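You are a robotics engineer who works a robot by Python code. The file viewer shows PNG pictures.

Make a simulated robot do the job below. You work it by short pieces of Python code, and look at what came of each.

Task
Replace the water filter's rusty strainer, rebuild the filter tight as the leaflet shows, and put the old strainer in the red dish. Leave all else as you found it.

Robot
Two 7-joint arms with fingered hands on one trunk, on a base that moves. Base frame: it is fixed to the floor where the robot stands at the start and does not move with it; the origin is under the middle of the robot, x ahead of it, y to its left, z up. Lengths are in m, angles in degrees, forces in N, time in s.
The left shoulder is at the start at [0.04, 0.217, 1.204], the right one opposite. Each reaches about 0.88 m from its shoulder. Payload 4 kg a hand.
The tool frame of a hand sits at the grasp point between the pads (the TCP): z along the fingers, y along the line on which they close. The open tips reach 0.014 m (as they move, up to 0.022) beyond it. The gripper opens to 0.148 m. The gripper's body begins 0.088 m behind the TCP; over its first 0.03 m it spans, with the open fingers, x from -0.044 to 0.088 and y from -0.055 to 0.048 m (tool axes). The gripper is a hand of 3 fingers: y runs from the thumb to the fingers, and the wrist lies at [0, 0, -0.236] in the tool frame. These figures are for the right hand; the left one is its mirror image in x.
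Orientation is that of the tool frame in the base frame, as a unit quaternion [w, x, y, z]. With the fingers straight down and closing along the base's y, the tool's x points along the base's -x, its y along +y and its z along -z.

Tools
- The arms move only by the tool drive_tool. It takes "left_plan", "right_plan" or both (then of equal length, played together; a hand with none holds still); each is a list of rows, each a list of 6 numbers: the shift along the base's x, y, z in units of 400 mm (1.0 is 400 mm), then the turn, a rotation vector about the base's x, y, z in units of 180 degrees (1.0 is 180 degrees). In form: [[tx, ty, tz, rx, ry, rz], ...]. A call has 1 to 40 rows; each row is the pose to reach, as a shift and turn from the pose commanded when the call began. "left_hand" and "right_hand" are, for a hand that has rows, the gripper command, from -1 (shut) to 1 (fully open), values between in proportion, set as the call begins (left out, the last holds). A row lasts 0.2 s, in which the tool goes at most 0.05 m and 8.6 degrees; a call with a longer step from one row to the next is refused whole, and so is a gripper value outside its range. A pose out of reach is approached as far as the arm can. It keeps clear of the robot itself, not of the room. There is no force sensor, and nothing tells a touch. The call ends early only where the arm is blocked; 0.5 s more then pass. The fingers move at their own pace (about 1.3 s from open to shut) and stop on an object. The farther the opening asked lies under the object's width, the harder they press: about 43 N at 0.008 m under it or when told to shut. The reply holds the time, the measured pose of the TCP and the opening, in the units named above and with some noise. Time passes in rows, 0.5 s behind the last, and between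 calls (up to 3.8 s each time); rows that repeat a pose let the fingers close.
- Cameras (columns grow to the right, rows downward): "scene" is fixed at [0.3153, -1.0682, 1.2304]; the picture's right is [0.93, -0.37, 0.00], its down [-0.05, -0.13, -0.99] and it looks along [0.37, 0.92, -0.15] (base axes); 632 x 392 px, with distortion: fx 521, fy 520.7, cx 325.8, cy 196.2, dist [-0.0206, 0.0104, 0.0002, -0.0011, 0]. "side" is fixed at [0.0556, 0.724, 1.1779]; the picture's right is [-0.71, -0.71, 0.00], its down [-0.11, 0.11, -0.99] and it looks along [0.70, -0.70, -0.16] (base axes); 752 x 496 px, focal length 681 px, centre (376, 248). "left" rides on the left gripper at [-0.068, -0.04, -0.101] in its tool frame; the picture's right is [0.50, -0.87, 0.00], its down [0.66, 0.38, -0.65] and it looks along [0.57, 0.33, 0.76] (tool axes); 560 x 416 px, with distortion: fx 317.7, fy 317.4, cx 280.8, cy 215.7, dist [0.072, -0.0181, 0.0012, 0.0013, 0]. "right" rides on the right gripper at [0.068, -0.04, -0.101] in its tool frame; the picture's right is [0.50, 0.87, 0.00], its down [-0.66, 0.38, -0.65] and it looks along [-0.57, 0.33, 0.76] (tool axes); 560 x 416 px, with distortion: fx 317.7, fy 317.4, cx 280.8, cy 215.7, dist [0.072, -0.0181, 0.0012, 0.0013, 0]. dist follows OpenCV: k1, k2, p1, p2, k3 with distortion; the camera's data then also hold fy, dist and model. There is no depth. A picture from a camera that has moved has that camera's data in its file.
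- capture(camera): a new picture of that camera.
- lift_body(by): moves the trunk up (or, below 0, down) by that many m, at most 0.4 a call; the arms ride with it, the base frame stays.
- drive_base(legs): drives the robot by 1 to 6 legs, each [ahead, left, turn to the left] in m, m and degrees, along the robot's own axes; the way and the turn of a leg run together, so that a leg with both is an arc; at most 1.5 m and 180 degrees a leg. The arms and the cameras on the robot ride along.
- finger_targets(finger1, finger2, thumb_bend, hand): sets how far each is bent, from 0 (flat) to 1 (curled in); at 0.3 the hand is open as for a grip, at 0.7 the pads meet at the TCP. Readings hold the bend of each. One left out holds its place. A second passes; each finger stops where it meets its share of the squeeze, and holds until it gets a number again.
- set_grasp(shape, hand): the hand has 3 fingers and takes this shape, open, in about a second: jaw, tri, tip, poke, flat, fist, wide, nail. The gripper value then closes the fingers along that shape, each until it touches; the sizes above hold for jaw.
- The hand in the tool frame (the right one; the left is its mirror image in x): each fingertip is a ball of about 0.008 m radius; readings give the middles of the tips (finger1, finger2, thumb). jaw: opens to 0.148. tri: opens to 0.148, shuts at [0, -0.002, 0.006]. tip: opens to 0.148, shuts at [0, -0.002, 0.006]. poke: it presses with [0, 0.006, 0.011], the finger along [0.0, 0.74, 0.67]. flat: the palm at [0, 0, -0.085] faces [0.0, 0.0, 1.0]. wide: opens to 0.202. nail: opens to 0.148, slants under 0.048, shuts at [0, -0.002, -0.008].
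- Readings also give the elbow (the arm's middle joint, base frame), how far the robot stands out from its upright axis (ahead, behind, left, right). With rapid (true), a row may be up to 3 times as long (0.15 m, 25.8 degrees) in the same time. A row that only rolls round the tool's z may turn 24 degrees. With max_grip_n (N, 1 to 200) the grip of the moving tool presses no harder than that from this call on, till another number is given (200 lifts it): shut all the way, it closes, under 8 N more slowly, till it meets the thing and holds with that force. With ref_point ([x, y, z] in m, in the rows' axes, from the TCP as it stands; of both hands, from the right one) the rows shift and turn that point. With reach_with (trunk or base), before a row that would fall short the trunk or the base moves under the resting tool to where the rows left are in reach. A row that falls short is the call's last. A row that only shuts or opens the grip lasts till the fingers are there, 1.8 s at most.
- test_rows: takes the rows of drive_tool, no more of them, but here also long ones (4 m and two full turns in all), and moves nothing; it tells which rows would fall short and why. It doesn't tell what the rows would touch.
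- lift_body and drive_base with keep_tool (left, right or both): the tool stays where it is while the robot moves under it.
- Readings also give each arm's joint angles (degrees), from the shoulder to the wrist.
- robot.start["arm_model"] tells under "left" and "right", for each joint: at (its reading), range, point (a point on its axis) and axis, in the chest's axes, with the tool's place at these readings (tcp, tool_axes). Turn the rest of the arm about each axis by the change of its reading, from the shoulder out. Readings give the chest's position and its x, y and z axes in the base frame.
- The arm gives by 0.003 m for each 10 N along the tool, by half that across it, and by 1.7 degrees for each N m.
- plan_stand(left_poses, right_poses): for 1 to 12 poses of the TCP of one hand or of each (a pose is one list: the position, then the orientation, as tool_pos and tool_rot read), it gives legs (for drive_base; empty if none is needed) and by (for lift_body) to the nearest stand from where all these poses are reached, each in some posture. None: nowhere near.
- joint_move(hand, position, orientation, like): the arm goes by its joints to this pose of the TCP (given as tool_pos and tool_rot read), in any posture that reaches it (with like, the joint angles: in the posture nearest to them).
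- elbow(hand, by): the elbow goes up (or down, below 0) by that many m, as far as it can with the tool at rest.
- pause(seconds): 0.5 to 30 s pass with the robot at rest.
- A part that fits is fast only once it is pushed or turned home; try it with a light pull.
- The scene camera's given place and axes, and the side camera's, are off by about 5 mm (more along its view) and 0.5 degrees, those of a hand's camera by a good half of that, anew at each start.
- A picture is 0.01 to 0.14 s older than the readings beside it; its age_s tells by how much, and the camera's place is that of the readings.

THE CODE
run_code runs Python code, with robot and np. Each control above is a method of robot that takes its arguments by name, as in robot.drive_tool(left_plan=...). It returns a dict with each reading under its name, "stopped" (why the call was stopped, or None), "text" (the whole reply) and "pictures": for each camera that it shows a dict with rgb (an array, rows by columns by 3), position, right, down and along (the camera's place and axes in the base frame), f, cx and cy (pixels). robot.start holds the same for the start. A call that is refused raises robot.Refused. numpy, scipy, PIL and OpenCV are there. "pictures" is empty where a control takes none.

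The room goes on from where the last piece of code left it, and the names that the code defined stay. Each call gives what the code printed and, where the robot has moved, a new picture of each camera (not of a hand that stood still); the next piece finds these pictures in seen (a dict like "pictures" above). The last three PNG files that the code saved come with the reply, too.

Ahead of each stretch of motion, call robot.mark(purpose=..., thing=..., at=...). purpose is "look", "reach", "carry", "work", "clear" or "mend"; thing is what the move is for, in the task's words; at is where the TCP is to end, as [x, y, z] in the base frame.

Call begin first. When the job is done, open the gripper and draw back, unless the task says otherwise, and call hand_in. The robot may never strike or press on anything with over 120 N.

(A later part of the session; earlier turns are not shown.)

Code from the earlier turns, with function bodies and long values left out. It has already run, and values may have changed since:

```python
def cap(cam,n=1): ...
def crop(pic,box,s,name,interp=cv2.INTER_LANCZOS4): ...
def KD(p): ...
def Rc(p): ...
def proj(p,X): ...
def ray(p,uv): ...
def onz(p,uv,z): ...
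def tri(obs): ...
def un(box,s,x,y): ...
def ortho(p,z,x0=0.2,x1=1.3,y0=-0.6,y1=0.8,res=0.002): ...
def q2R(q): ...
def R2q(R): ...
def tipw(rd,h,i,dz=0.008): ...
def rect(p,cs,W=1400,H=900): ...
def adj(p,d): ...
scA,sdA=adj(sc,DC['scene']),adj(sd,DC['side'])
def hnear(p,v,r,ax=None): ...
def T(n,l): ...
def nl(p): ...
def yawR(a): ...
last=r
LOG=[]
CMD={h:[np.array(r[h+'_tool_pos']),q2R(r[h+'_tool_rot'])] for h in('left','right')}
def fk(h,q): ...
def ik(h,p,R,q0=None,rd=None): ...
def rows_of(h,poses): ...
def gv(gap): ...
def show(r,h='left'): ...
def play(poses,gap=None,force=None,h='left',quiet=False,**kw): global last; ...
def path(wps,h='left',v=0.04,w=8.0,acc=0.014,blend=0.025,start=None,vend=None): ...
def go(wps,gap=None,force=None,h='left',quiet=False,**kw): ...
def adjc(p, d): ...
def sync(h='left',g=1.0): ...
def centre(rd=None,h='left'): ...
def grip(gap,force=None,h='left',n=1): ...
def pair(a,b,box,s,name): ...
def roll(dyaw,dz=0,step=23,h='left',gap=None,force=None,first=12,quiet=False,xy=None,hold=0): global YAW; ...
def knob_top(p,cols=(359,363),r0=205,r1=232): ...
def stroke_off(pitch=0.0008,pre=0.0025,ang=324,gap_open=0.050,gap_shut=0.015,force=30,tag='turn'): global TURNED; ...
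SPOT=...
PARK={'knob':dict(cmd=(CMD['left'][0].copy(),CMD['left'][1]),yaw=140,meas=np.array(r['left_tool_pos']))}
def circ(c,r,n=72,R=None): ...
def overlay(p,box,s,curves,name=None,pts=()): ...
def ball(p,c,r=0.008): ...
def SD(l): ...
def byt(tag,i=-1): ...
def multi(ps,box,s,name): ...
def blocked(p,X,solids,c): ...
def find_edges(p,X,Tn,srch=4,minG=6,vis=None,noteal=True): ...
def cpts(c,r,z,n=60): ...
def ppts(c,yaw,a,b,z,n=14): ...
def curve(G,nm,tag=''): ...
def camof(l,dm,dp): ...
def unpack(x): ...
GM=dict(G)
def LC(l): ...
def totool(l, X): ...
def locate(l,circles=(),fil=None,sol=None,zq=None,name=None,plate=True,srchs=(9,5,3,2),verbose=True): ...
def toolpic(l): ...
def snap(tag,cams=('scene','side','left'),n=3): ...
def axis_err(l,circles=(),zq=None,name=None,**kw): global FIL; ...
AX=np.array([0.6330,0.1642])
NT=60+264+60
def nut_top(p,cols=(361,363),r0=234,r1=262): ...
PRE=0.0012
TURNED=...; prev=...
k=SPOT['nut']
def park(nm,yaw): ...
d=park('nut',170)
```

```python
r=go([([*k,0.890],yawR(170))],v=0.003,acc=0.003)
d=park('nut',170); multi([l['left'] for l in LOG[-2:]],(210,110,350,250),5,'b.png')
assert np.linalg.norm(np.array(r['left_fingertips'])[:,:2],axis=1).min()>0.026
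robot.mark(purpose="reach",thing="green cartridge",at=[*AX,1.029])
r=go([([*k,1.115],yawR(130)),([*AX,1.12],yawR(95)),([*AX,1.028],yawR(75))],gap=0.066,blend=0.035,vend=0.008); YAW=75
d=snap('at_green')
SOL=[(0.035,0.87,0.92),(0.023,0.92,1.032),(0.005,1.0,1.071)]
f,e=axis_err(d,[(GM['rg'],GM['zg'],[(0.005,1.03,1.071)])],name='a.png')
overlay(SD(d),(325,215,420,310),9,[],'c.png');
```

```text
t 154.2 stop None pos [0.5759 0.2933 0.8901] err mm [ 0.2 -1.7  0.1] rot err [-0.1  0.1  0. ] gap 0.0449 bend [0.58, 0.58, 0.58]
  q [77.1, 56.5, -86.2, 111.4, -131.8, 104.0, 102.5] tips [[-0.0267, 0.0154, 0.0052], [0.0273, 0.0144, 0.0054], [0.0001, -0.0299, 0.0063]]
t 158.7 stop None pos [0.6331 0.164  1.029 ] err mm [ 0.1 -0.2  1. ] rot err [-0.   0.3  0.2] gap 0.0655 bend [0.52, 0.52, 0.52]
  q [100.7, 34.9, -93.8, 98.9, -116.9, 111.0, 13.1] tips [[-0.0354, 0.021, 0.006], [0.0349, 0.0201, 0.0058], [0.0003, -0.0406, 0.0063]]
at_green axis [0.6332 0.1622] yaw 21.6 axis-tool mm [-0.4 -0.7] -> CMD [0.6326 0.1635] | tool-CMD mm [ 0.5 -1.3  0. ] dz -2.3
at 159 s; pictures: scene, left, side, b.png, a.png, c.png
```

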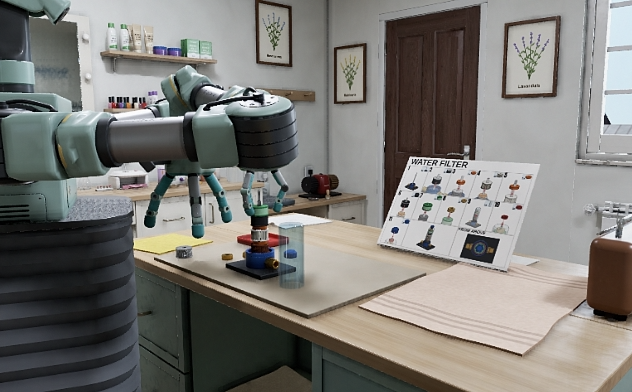

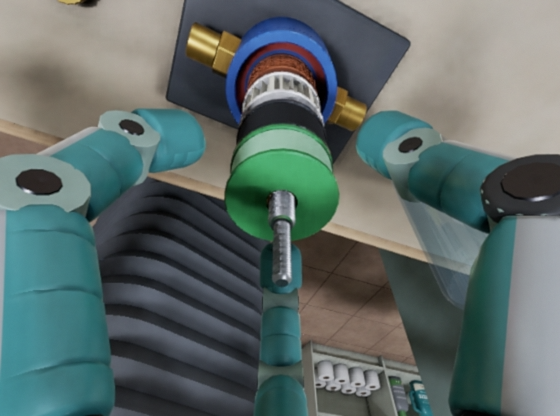

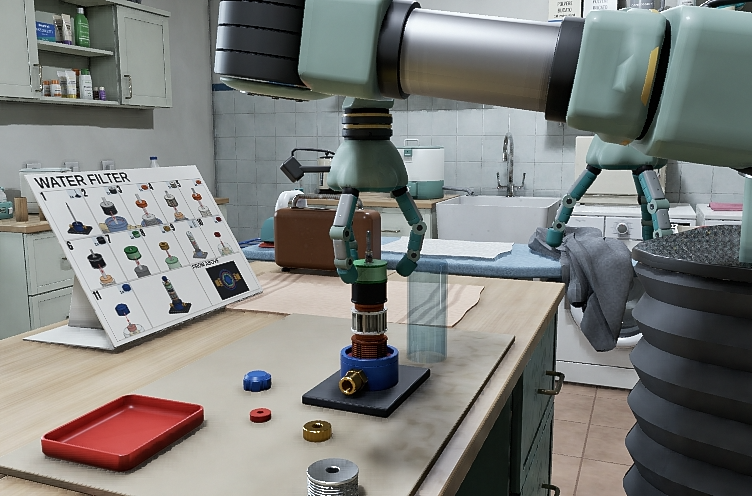

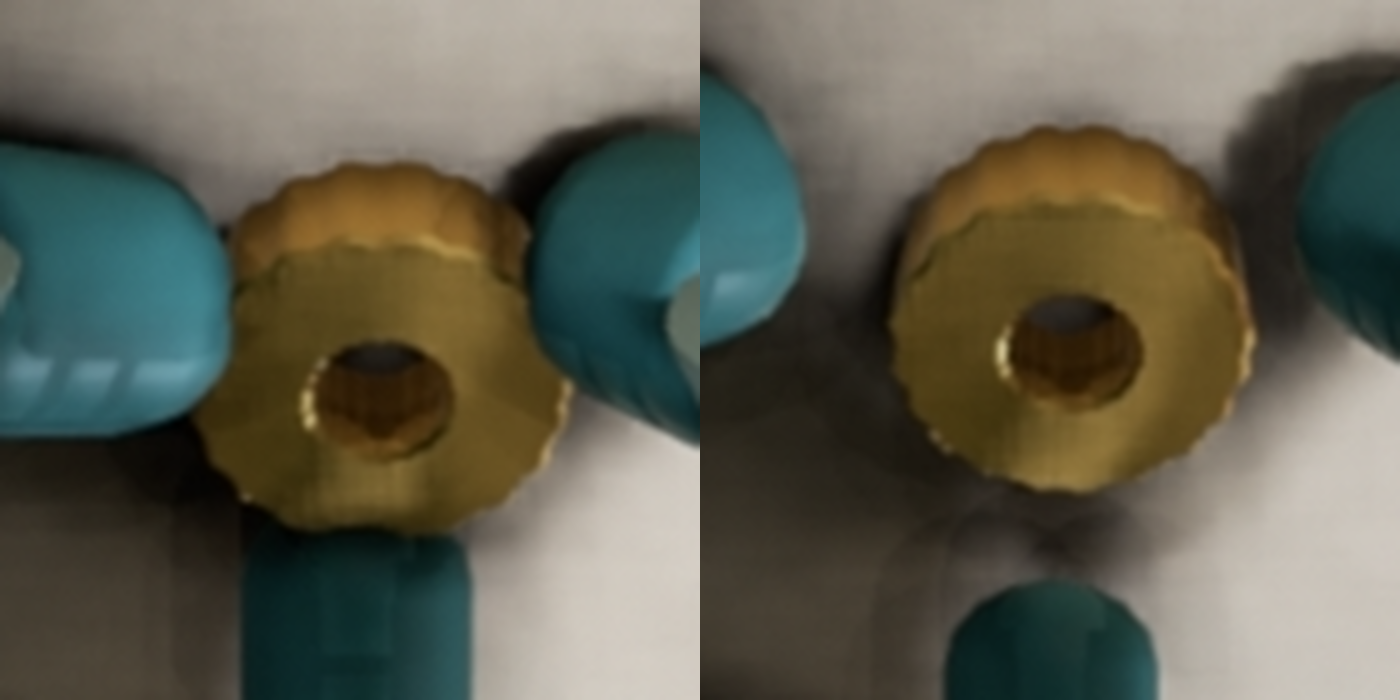

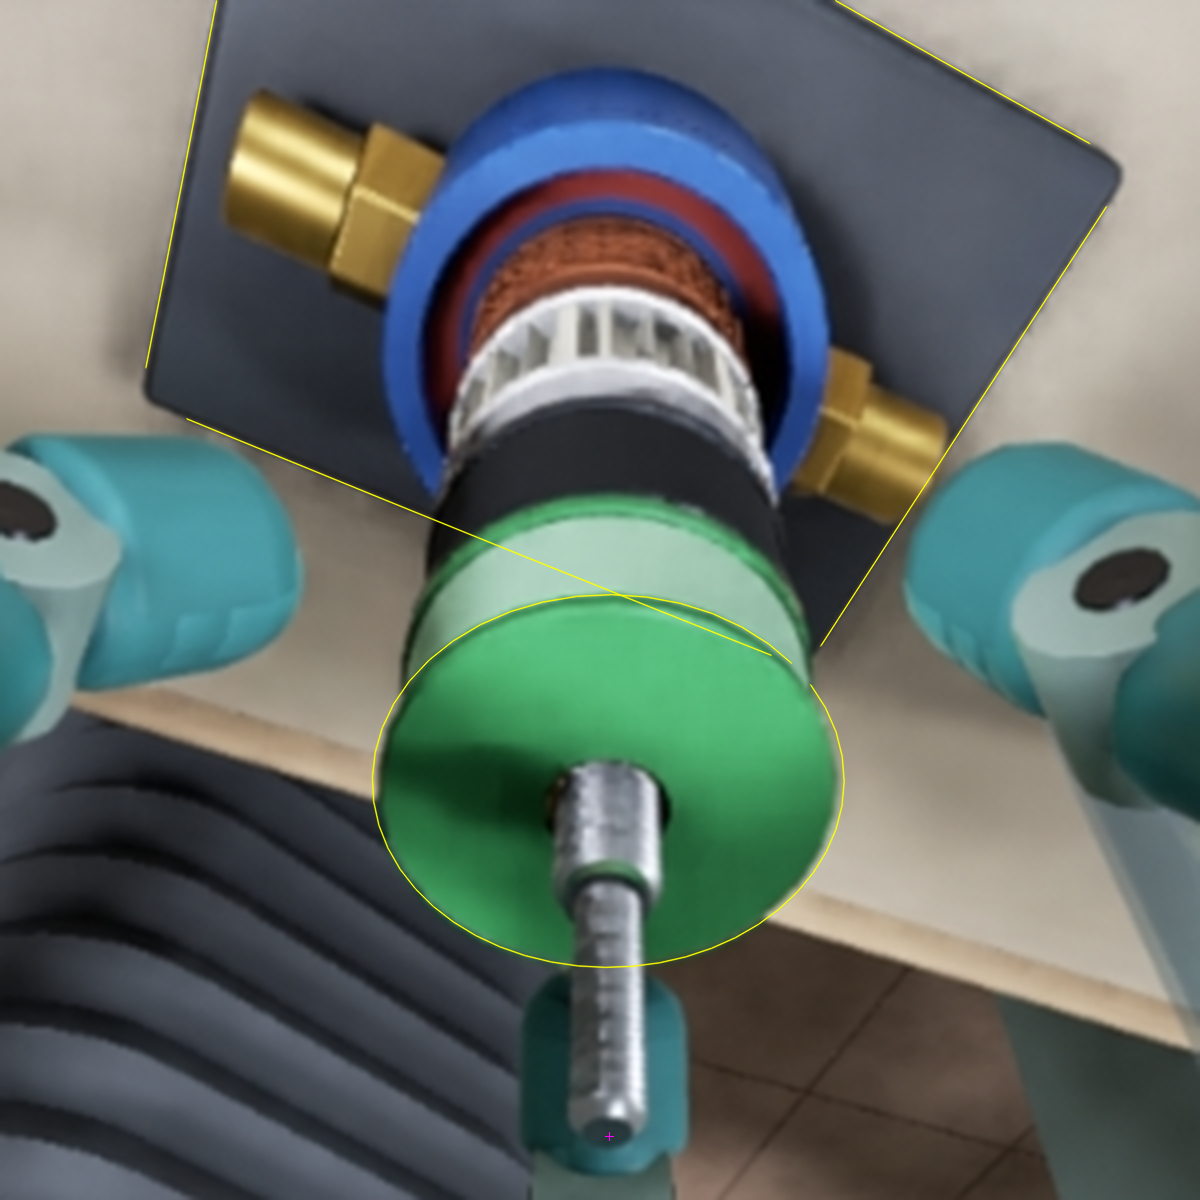

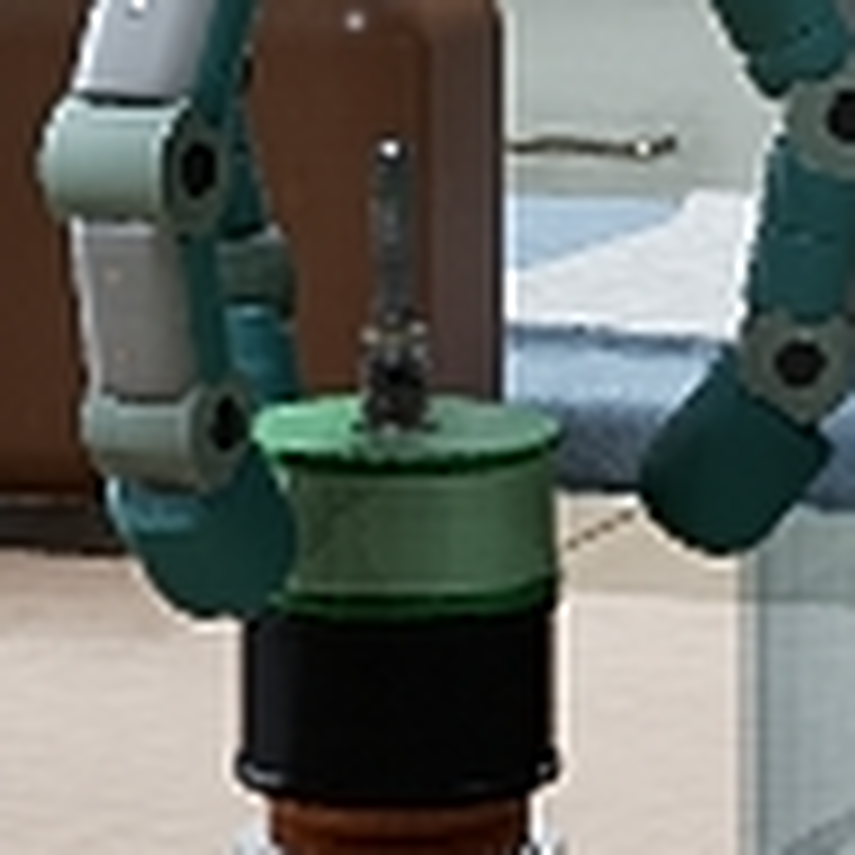

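```python
GM['rg']=0.022
AX=np.array([0.6328,0.1638])
r=play([(np.r_[AX,1.0285],yawR(75))]*2,gap=0.030,force=14); centre()
d=snap('grip_green'); zg=toolpic(d)[0][2]
SPOT['green']=T(0.70,0.13); k=SPOT['green']
robot.mark(purpose="carry",thing="green cartridge",at=[*k,0.889])
ps=path([([*AX,1.128],yawR(75)),([*k,1.11],yawR(75)),([*k,0.892],yawR(75))],blend=0.028,vend=0.008,acc=0.006)
r=play(ps); centre()
d=snap('green_low'); print(zg,toolpic(d)[0])
multi([l['left'] for l in LOG[-2:]],(200,100,360,270),5,'b.png')
u,v=proj(sdA,[*k,0.885])[0].astype(int); crop(d['side'],(u-55,v-50,u+55,min(v+35,496)),8,'a.png')
```

```text
t 159.9 stop None pos [0.6331 0.1636 1.0285] err mm [ 0.3 -0.2  0. ] rot err [-0.   0.3  0.2] gap 0.0418 bend [0.6, 0.6, 0.59]
  q [100.7, 34.9, -93.8, 98.9, -117.0, 110.9, 13.1] tips [[-0.024, 0.0141, 0.0052], [0.025, 0.0147, 0.005], [0.0003, -0.0273, 0.0046]]
  centre tool mm [0.7 0.7 4.9] R mm 20.0 world [0.6322 0.1631 1.0236]
t 164.4 stop None pos [0.5948 0.3879 0.8946] err mm [-0.8 -2.2  2.6] rot err [-0.   0.3  0.2] gap 0.0422 bend [0.6, 0.6, 0.59]
  q [90.1, 63.2, -103.1, 100.2, -119.7, 92.3, -4.9] tips [[-0.024, 0.0141, 0.0052], [0.0231, 0.0146, 0.005], [0.0003, -0.0273, 0.0046]]
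  centre tool mm [-0.3  0.2  4.9] R mm 19.5 world [0.5947 0.3882 0.8897]
1.027544115143153 [0.5974 0.389  0.8934]
at 164 s; pictures: scene, left, side, b.png, a.png
```

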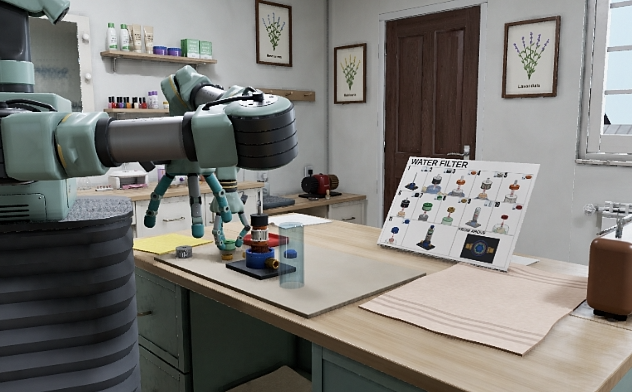

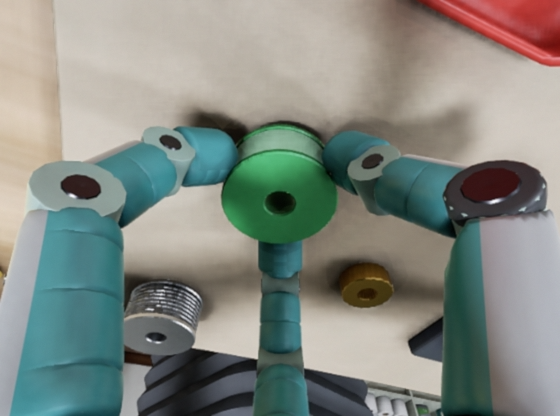

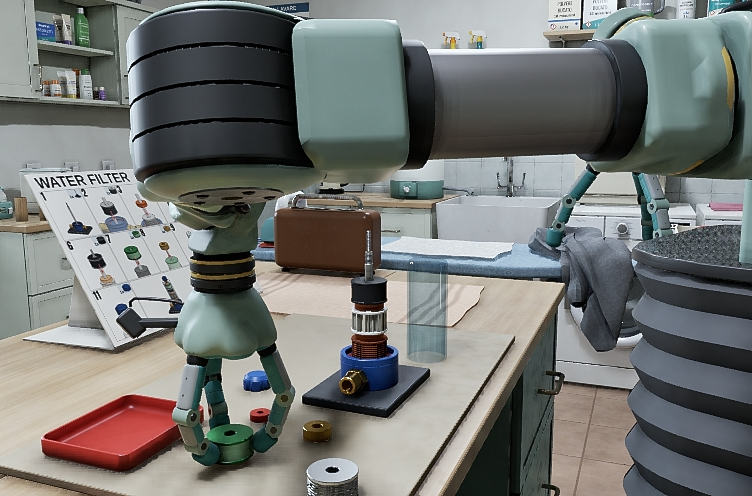

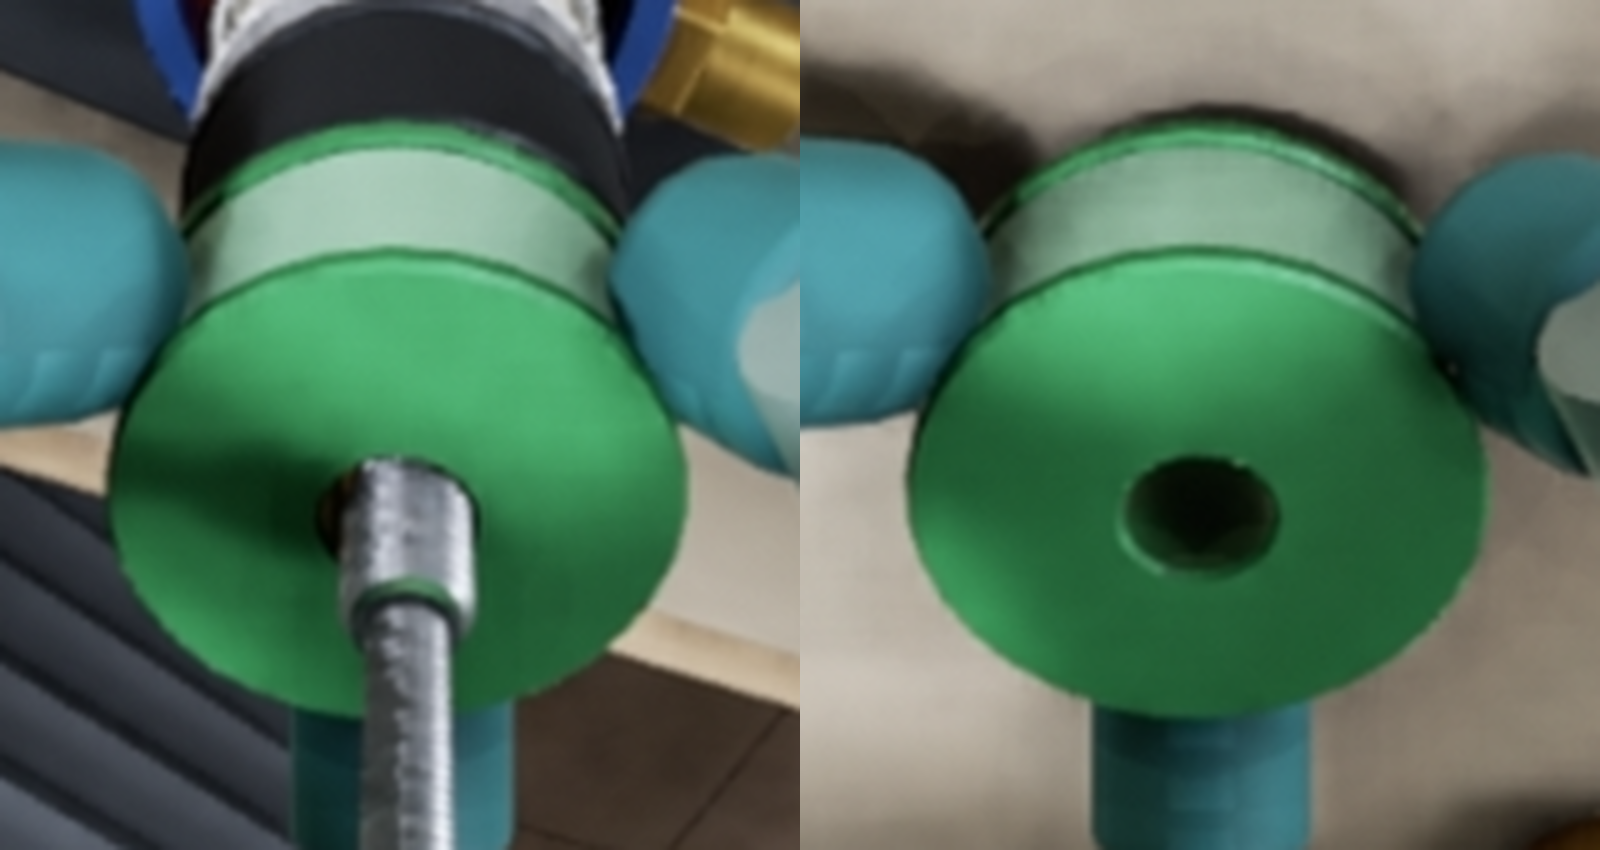

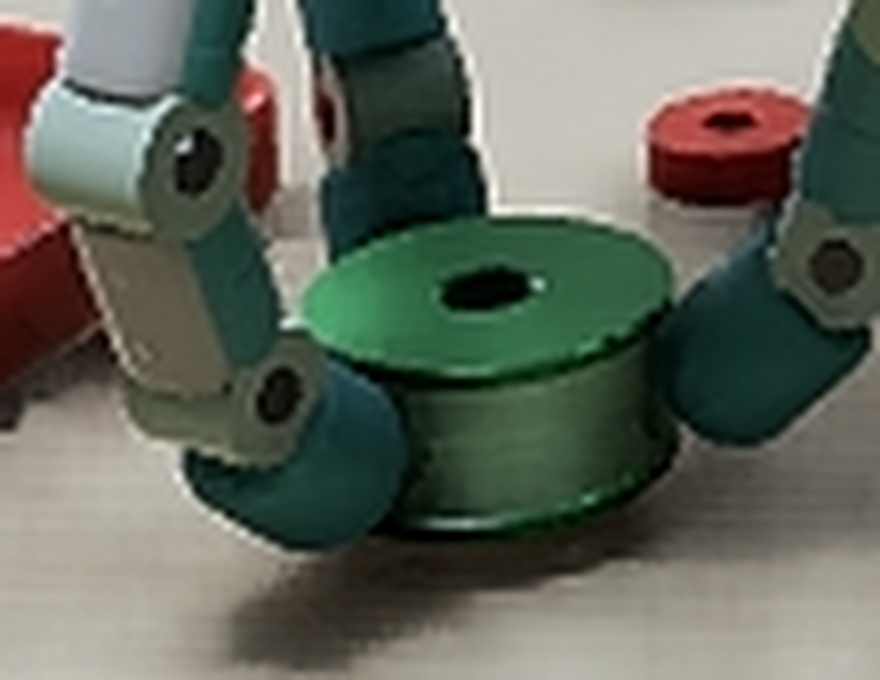

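```python
r=go([([*k,0.8858],yawR(75))],v=0.004,acc=0.004)
d=snap('green_down'); print(toolpic(d)[0])
robot.mark(purpose="clear",thing="green cartridge",at=[*k,0.887])
r=grip(0.060); d=park('green',75); print(toolpic(d)[0])
multi([l['left'] for l in LOG[-2:]],(200,100,360,270),5,'b.png'); multi([l['side'] for l in LOG[-3:]],(u-45,v-35,u+45,min(v+35,496)),6,'a.png')
```

```text
t 165.3 stop None pos [0.5957 0.39   0.8879] err mm [ 0.1 -0.1  2.1] rot err [0.  0.2 0.3] gap 0.0422 bend [0.6, 0.6, 0.59]
  q [89.3, 63.1, -103.0, 99.8, -119.8, 91.4, -4.7] tips [[-0.024, 0.0141, 0.0052], [0.0244, 0.0131, 0.0049], [0.0003, -0.0273, 0.0046]]
[0.5978 0.3896 0.8875]
t 166.5 stop None pos [0.5962 0.3887 0.8873] err mm [ 0.6 -1.4  1.5] rot err [-0.   0.3  0.2] gap 0.0611 bend [0.54, 0.54, 0.53]
  q [89.2, 63.0, -103.0, 99.7, -119.8, 91.3, -4.7] tips [[-0.0324, 0.0188, 0.0051], [0.032, 0.0182, 0.0051], [0.0006, -0.0386, 0.0052]]
[0.5968 0.3877 0.8866]
at 167 s; pictures: scene, left, side, b.png, a.png
```

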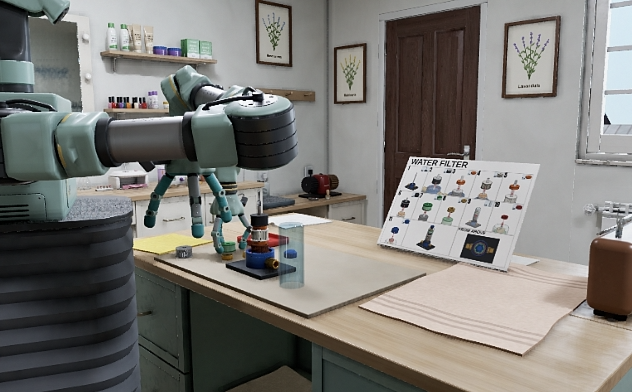

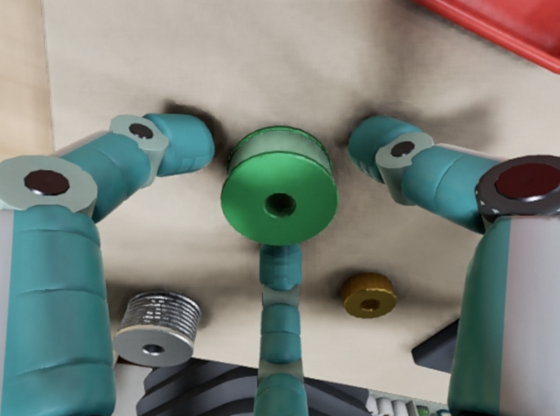

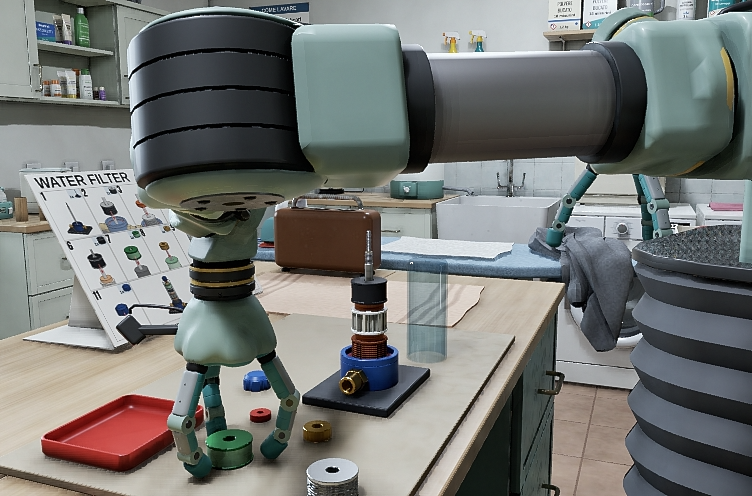

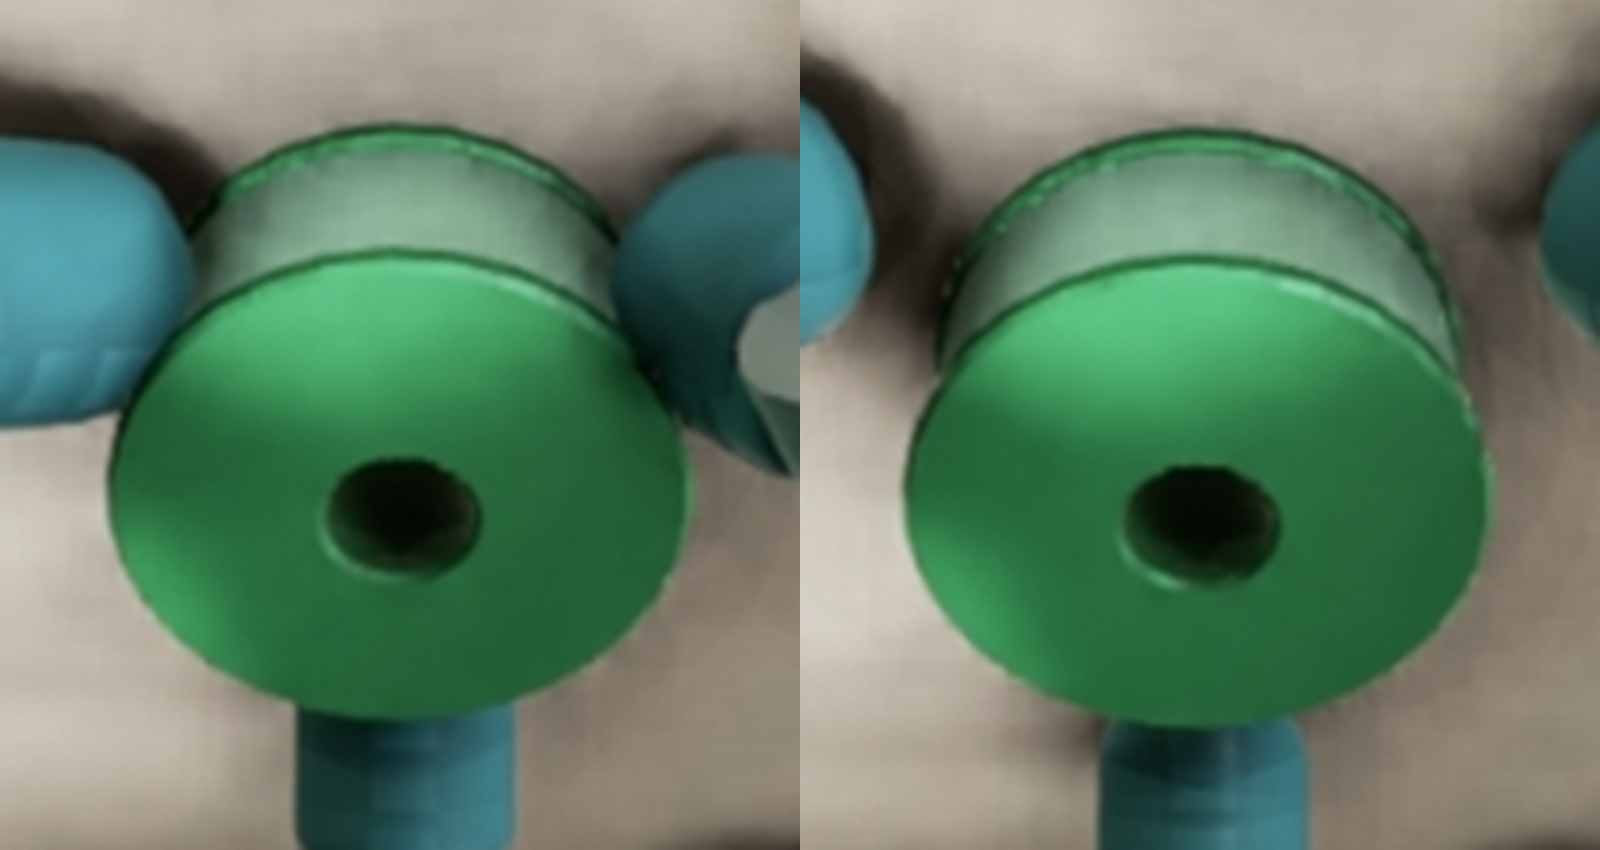

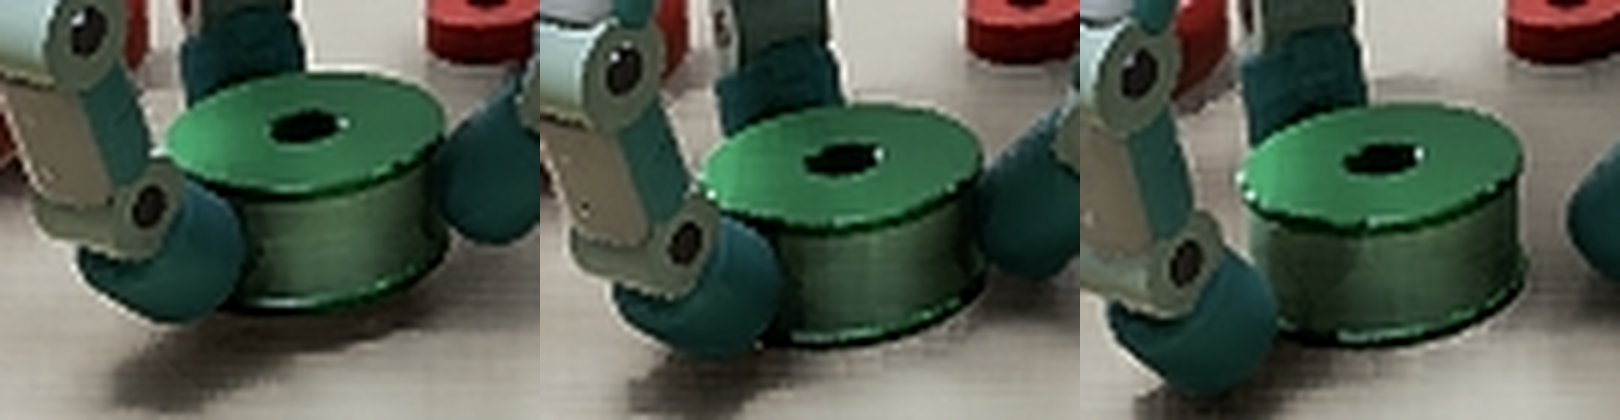

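```python
ZM=0.871
robot.mark(purpose="reach",thing="black cartridge",at=[*AX,1.007])
r=go([([*k,1.115],yawR(75)),([*AX,1.125],yawR(75)),([*AX,1.0068],yawR(75))],gap=0.066,blend=0.035,vend=0.008)
d=snap('at_black')
SOL=[(0.035,0.87,0.92),(0.023,0.92,1.0105),(0.005,1.0,1.071)]
f,e=axis_err(d,[(0.022,1.0105,[(0.005,1.0,1.071)])],name='a.png')
assert np.abs(e).max()<0.0025
r=play([(np.r_[AX+0.5*e,1.0068],yawR(75))]*2,gap=0.030,force=14); centre()
d=snap('grip_black'); zb=(toolpic(d)[0][2]+r['left_tool_pos'][2])/2; print(zb)
overlay(SD(d),(325,215,420,330),8,[],'c.png');
```

```text
t 170.6 stop None pos [0.6329 0.1624 1.007 ] err mm [ 0.1 -1.4  0.2] rot err [-0.   0.3  0.2] gap 0.0663 bend [0.52, 0.53, 0.52]
  q [96.8, 35.1, -93.0, 99.7, -119.6, 109.5, 14.5] tips [[-0.0363, 0.0209, 0.0059], [0.0352, 0.0194, 0.0052], [0.0, -0.0395, 0.0056]]
at_black axis [0.6334 0.1621] yaw 21.5 axis-tool mm [0.  0.3] -> CMD [0.6328 0.1641] | tool-CMD mm [ 0.6 -2.   0.3] dz -0.8
t 171.8 stop None pos [0.6329 0.1621 1.0066] err mm [ 0.1 -1.8 -0.2] rot err [-0.   0.3  0.2] gap 0.0398 bend [0.6, 0.61, 0.6]
  q [96.7, 35.1, -92.9, 99.7, -119.7, 109.5, 14.6] tips [[-0.0229, 0.0133, 0.0056], [0.0222, 0.0124, 0.0051], [0.0005, -0.0248, 0.0047]]
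  centre tool mm [-0.6  0.8  5.1] R mm 17.6 world [0.6323 0.1629 1.0015]
1.0065898607345456
at 172 s; pictures: scene, left, side, a.png, c.png
```

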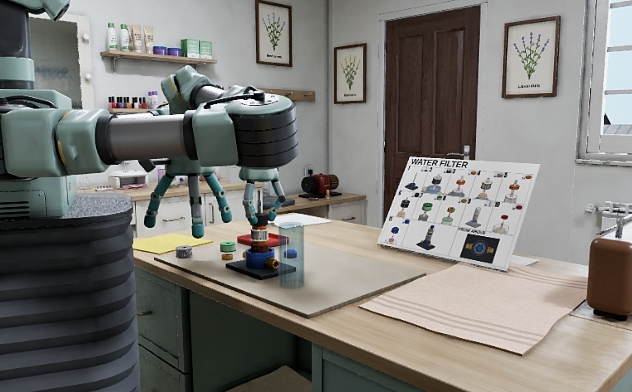

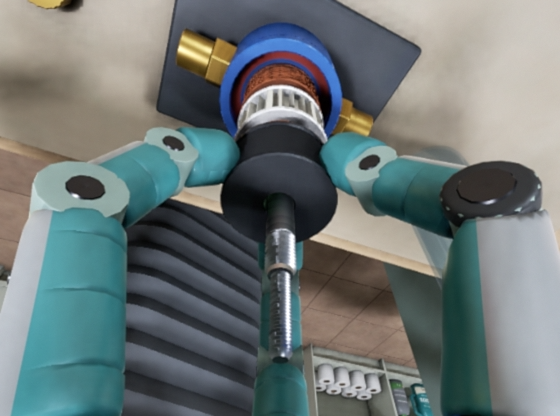

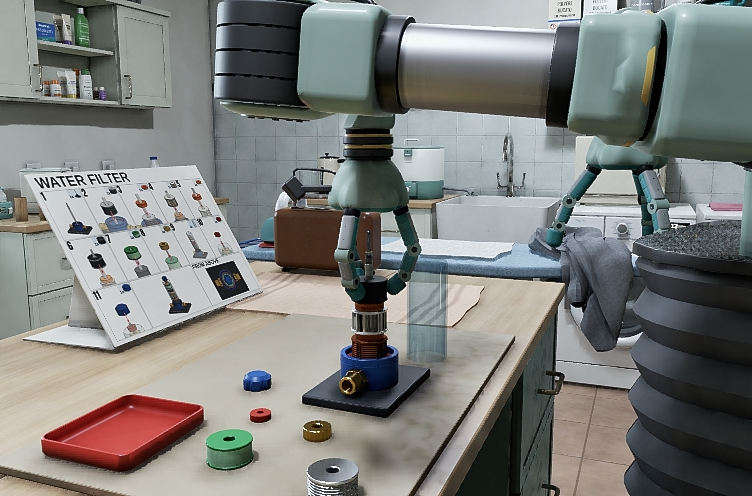

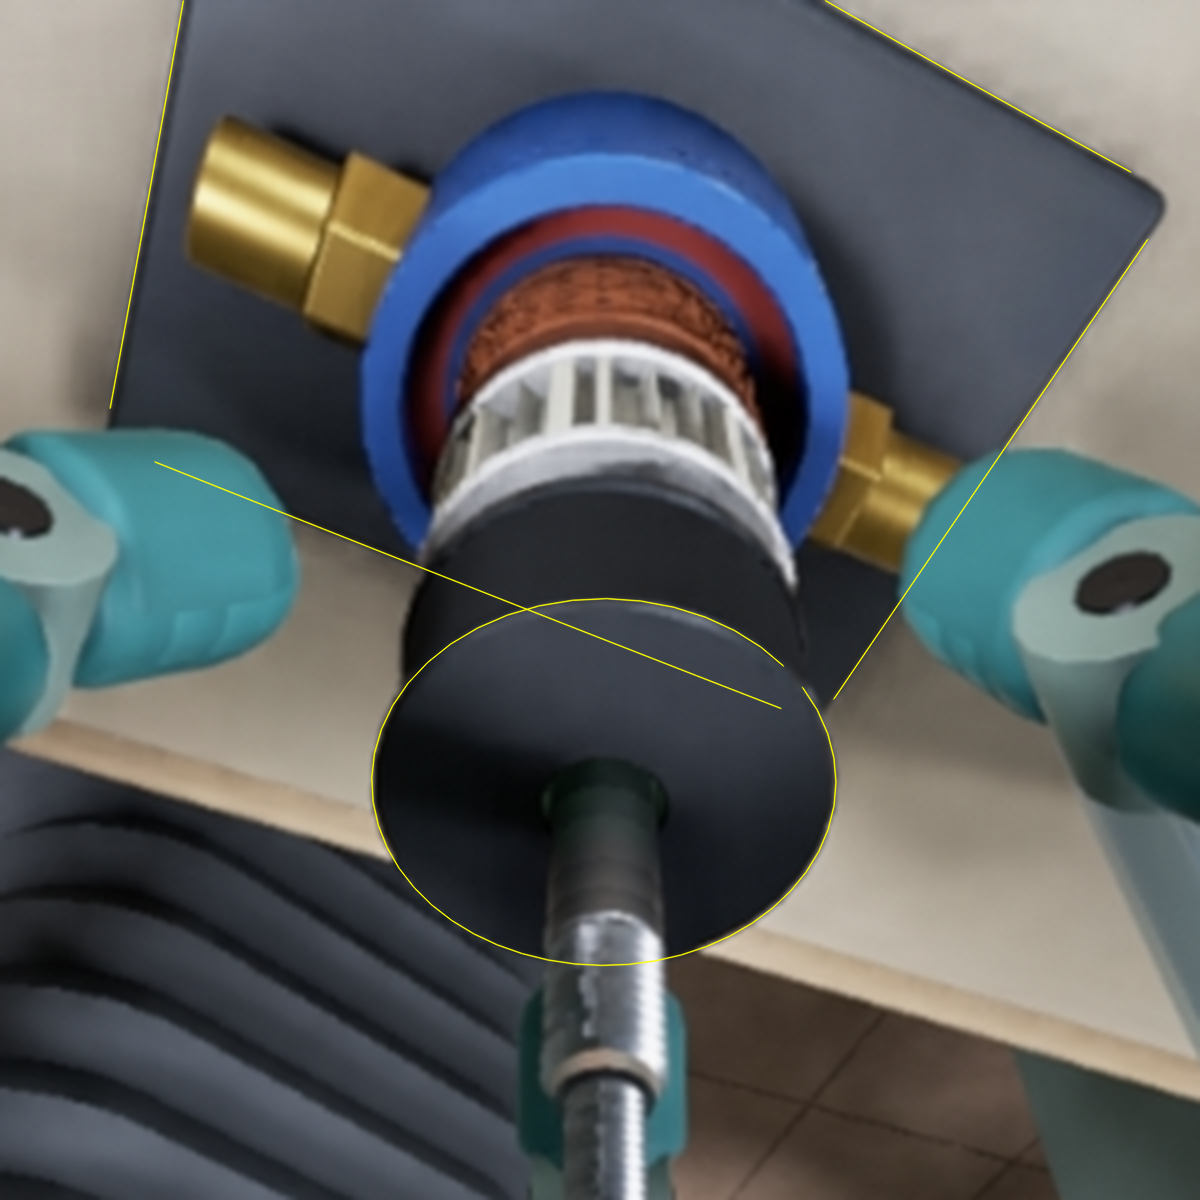

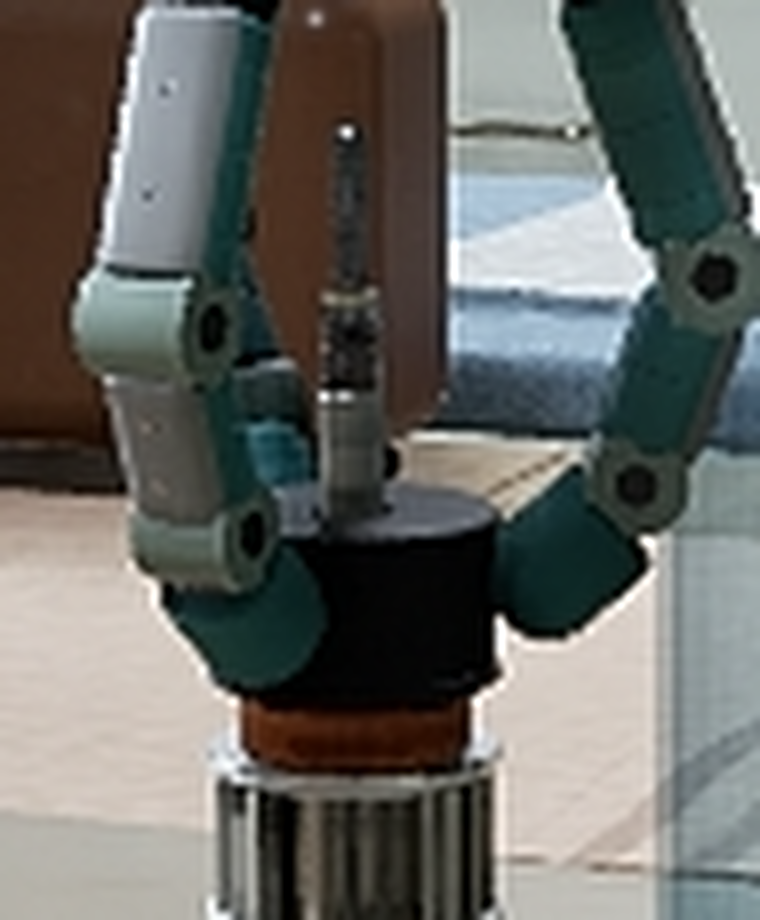

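```python
robot.mark(purpose="carry",thing="black cartridge",at=[*k,0.913])
r=go([([*AX,1.13],yawR(75)),([*k,1.11],yawR(75)),([*k,0.9105],yawR(75))],blend=0.028,vend=0.006,acc=0.006); centre()
d=snap('black_down'); print(toolpic(d)[0])
multi([byt('grip_black')['left'],d['left']],(200,100,360,270),5,'b.png')
crop(d['side'],(u-55,v-65,u+55,min(v+35,496)),8,'a.png')
```

```text
t 176.5 stop None pos [0.5965 0.3905 0.9108] err mm [0.9 0.4 0.3] rot err [0.  0.2 0.3] gap 0.0397 bend [0.6, 0.61, 0.6]
  q [91.0, 63.5, -101.8, 100.4, -120.1, 94.7, -6.1] tips [[-0.0229, 0.0133, 0.0056], [0.0222, 0.0124, 0.0051], [0.0005, -0.0248, 0.0047]]
  centre tool mm [-0.6  0.8  5.1] R mm 17.6 world [0.5959 0.3913 0.9057]
[0.5975 0.3893 0.9128]
at 176 s; pictures: scene, left, side, b.png, a.png
```

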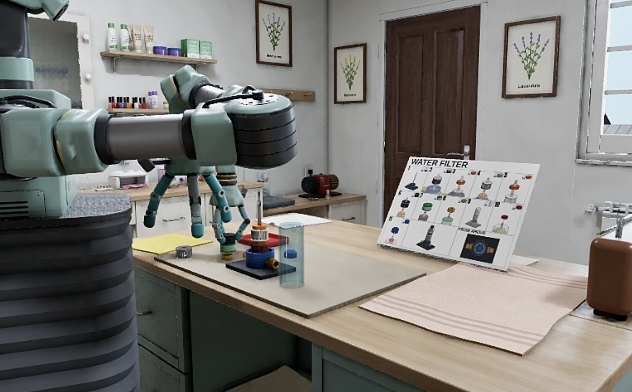

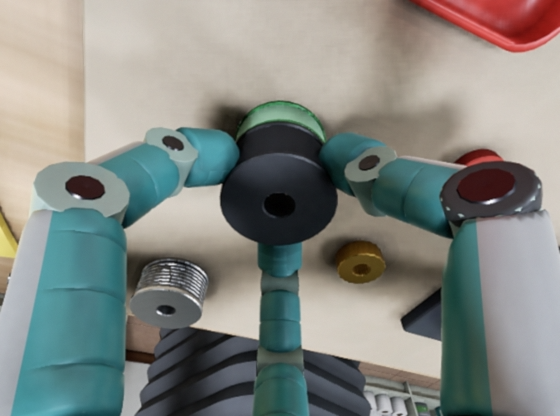

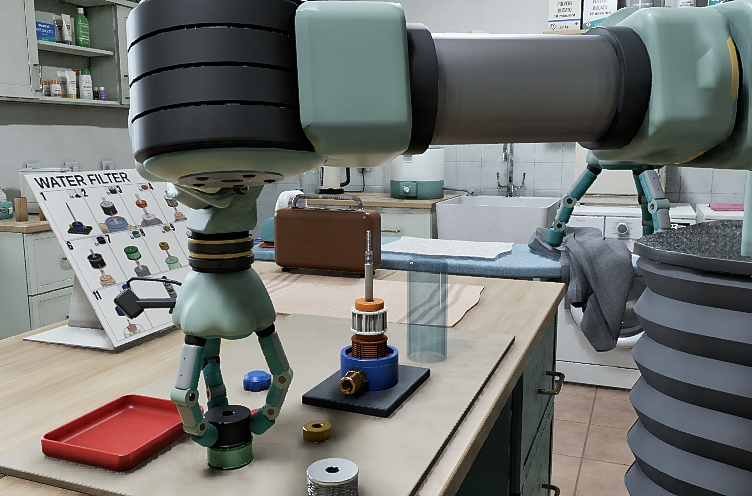

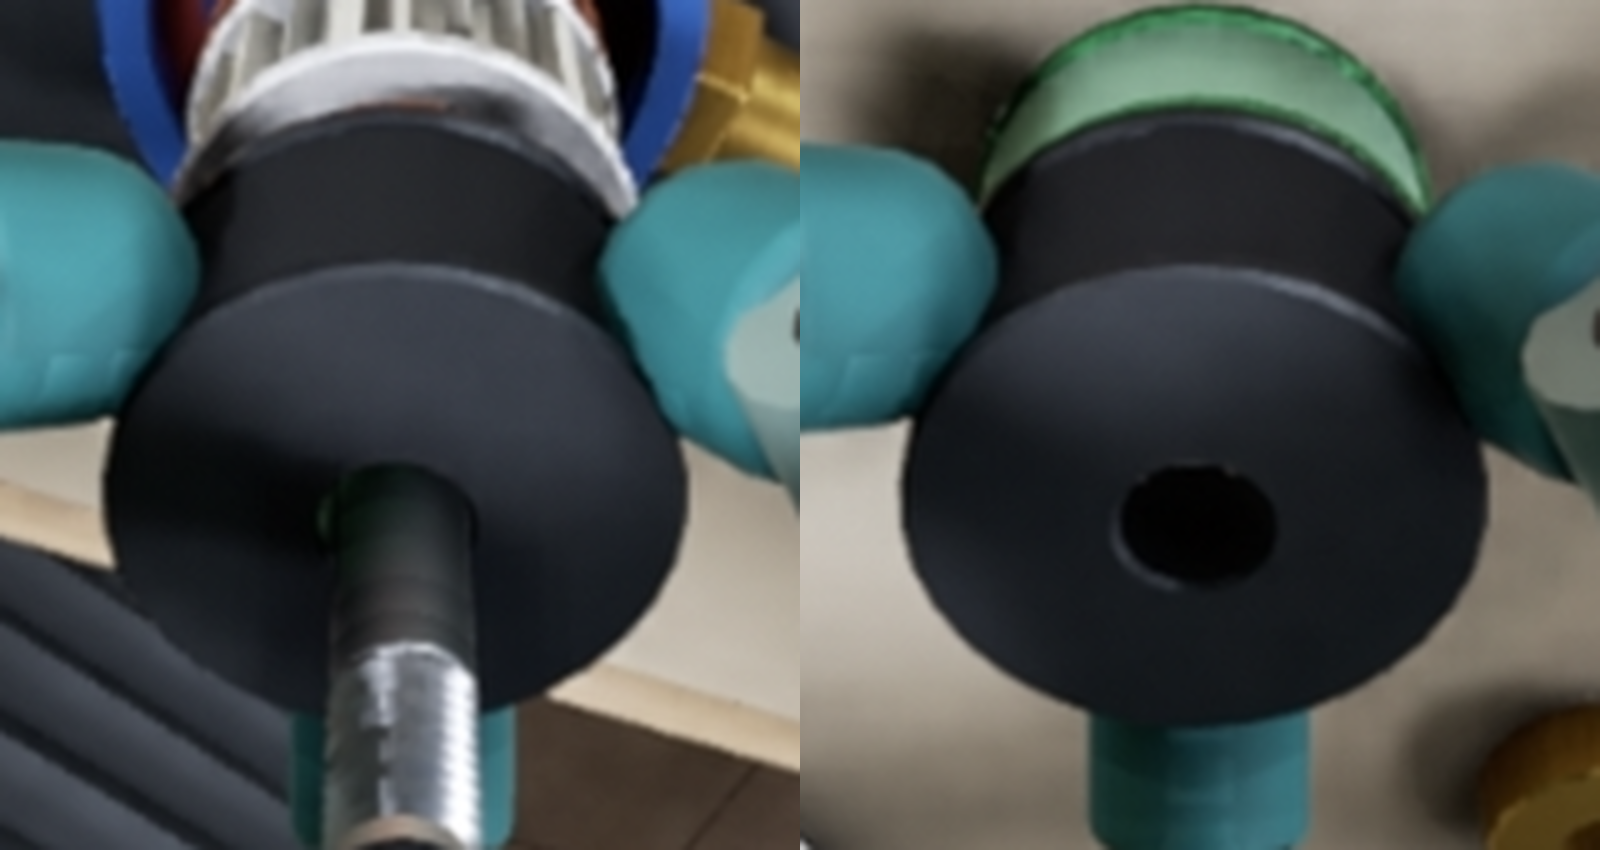

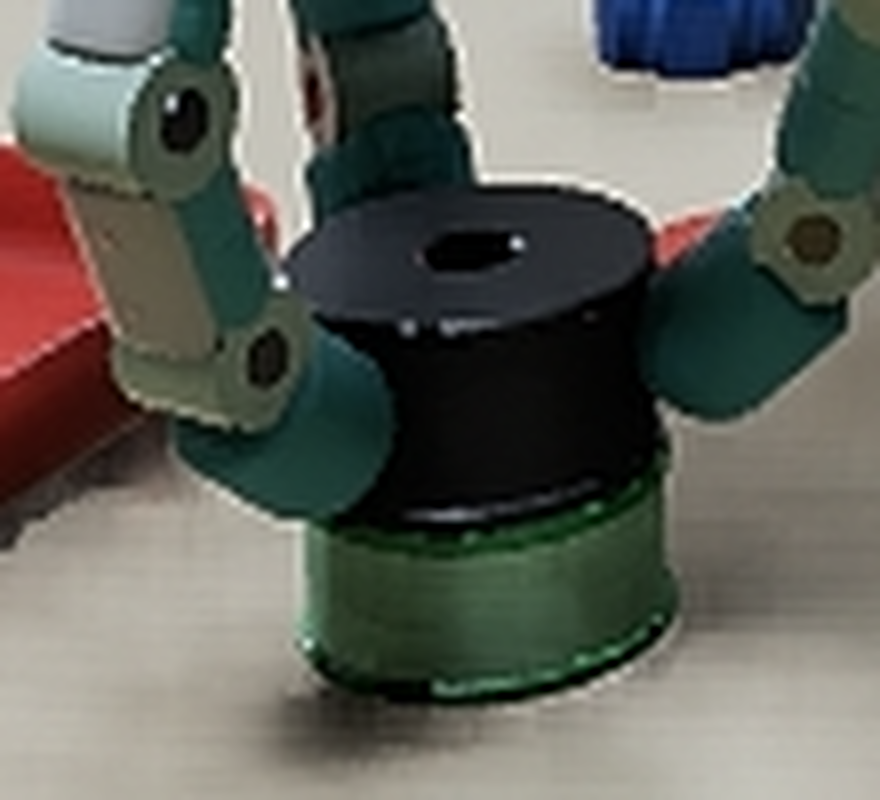

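```python
robot.mark(purpose="clear",thing="black cartridge",at=[*k,0.913])
r=grip(0.058); d=park('black',75)
robot.mark(purpose="reach",thing="upper orange ring",at=[*AX,0.991])
r=go([([*k,1.115],yawR(75)),([*AX,1.125],yawR(75)),([*AX,0.9912],yawR(75))],blend=0.035,vend=0.006)
d=snap('at_ring1')
SOL=[(0.035,0.87,0.92),(0.023,0.92,0.976),(0.0175,0.97,0.986),(0.005,0.9,1.071)]
f,e=axis_err(d,[(0.0175,0.986,[(0.005,0.98,1.071)])],name='a.png')
overlay(SD(d),(320,205,420,335),8,[],'c.png');
```

```text
t 177.8 stop None pos [0.5969 0.3893 0.9092] err mm [ 1.3 -0.8 -1.3] rot err [-0.   0.3  0.2] gap 0.0593 bend [0.55, 0.55, 0.54]
  q [90.8, 63.5, -101.9, 100.4, -120.1, 94.5, -6.0] tips [[-0.0316, 0.019, 0.0062], [0.0324, 0.0193, 0.0046], [-0.0001, -0.0359, 0.0048]]
t 182.0 stop None pos [0.6325 0.1624 0.9904] err mm [-0.3 -1.4 -0.8] rot err [-0.   0.3  0.2] gap 0.06 bend [0.55, 0.54, 0.54]
  q [95.6, 35.2, -94.0, 100.0, -119.8, 107.3, 15.8] tips [[-0.0316, 0.019, 0.0062], [0.0324, 0.0193, 0.0046], [-0.0006, -0.037, 0.0055]]
at_ring1 axis [0.6343 0.163 ] yaw 21.5 axis-tool mm [0.2 0.8] -> CMD [0.633  0.1646] | tool-CMD mm [ 1.4 -1.6 -1. ] dz -1.7
at 182 s; pictures: scene, left, side, a.png, c.png
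```

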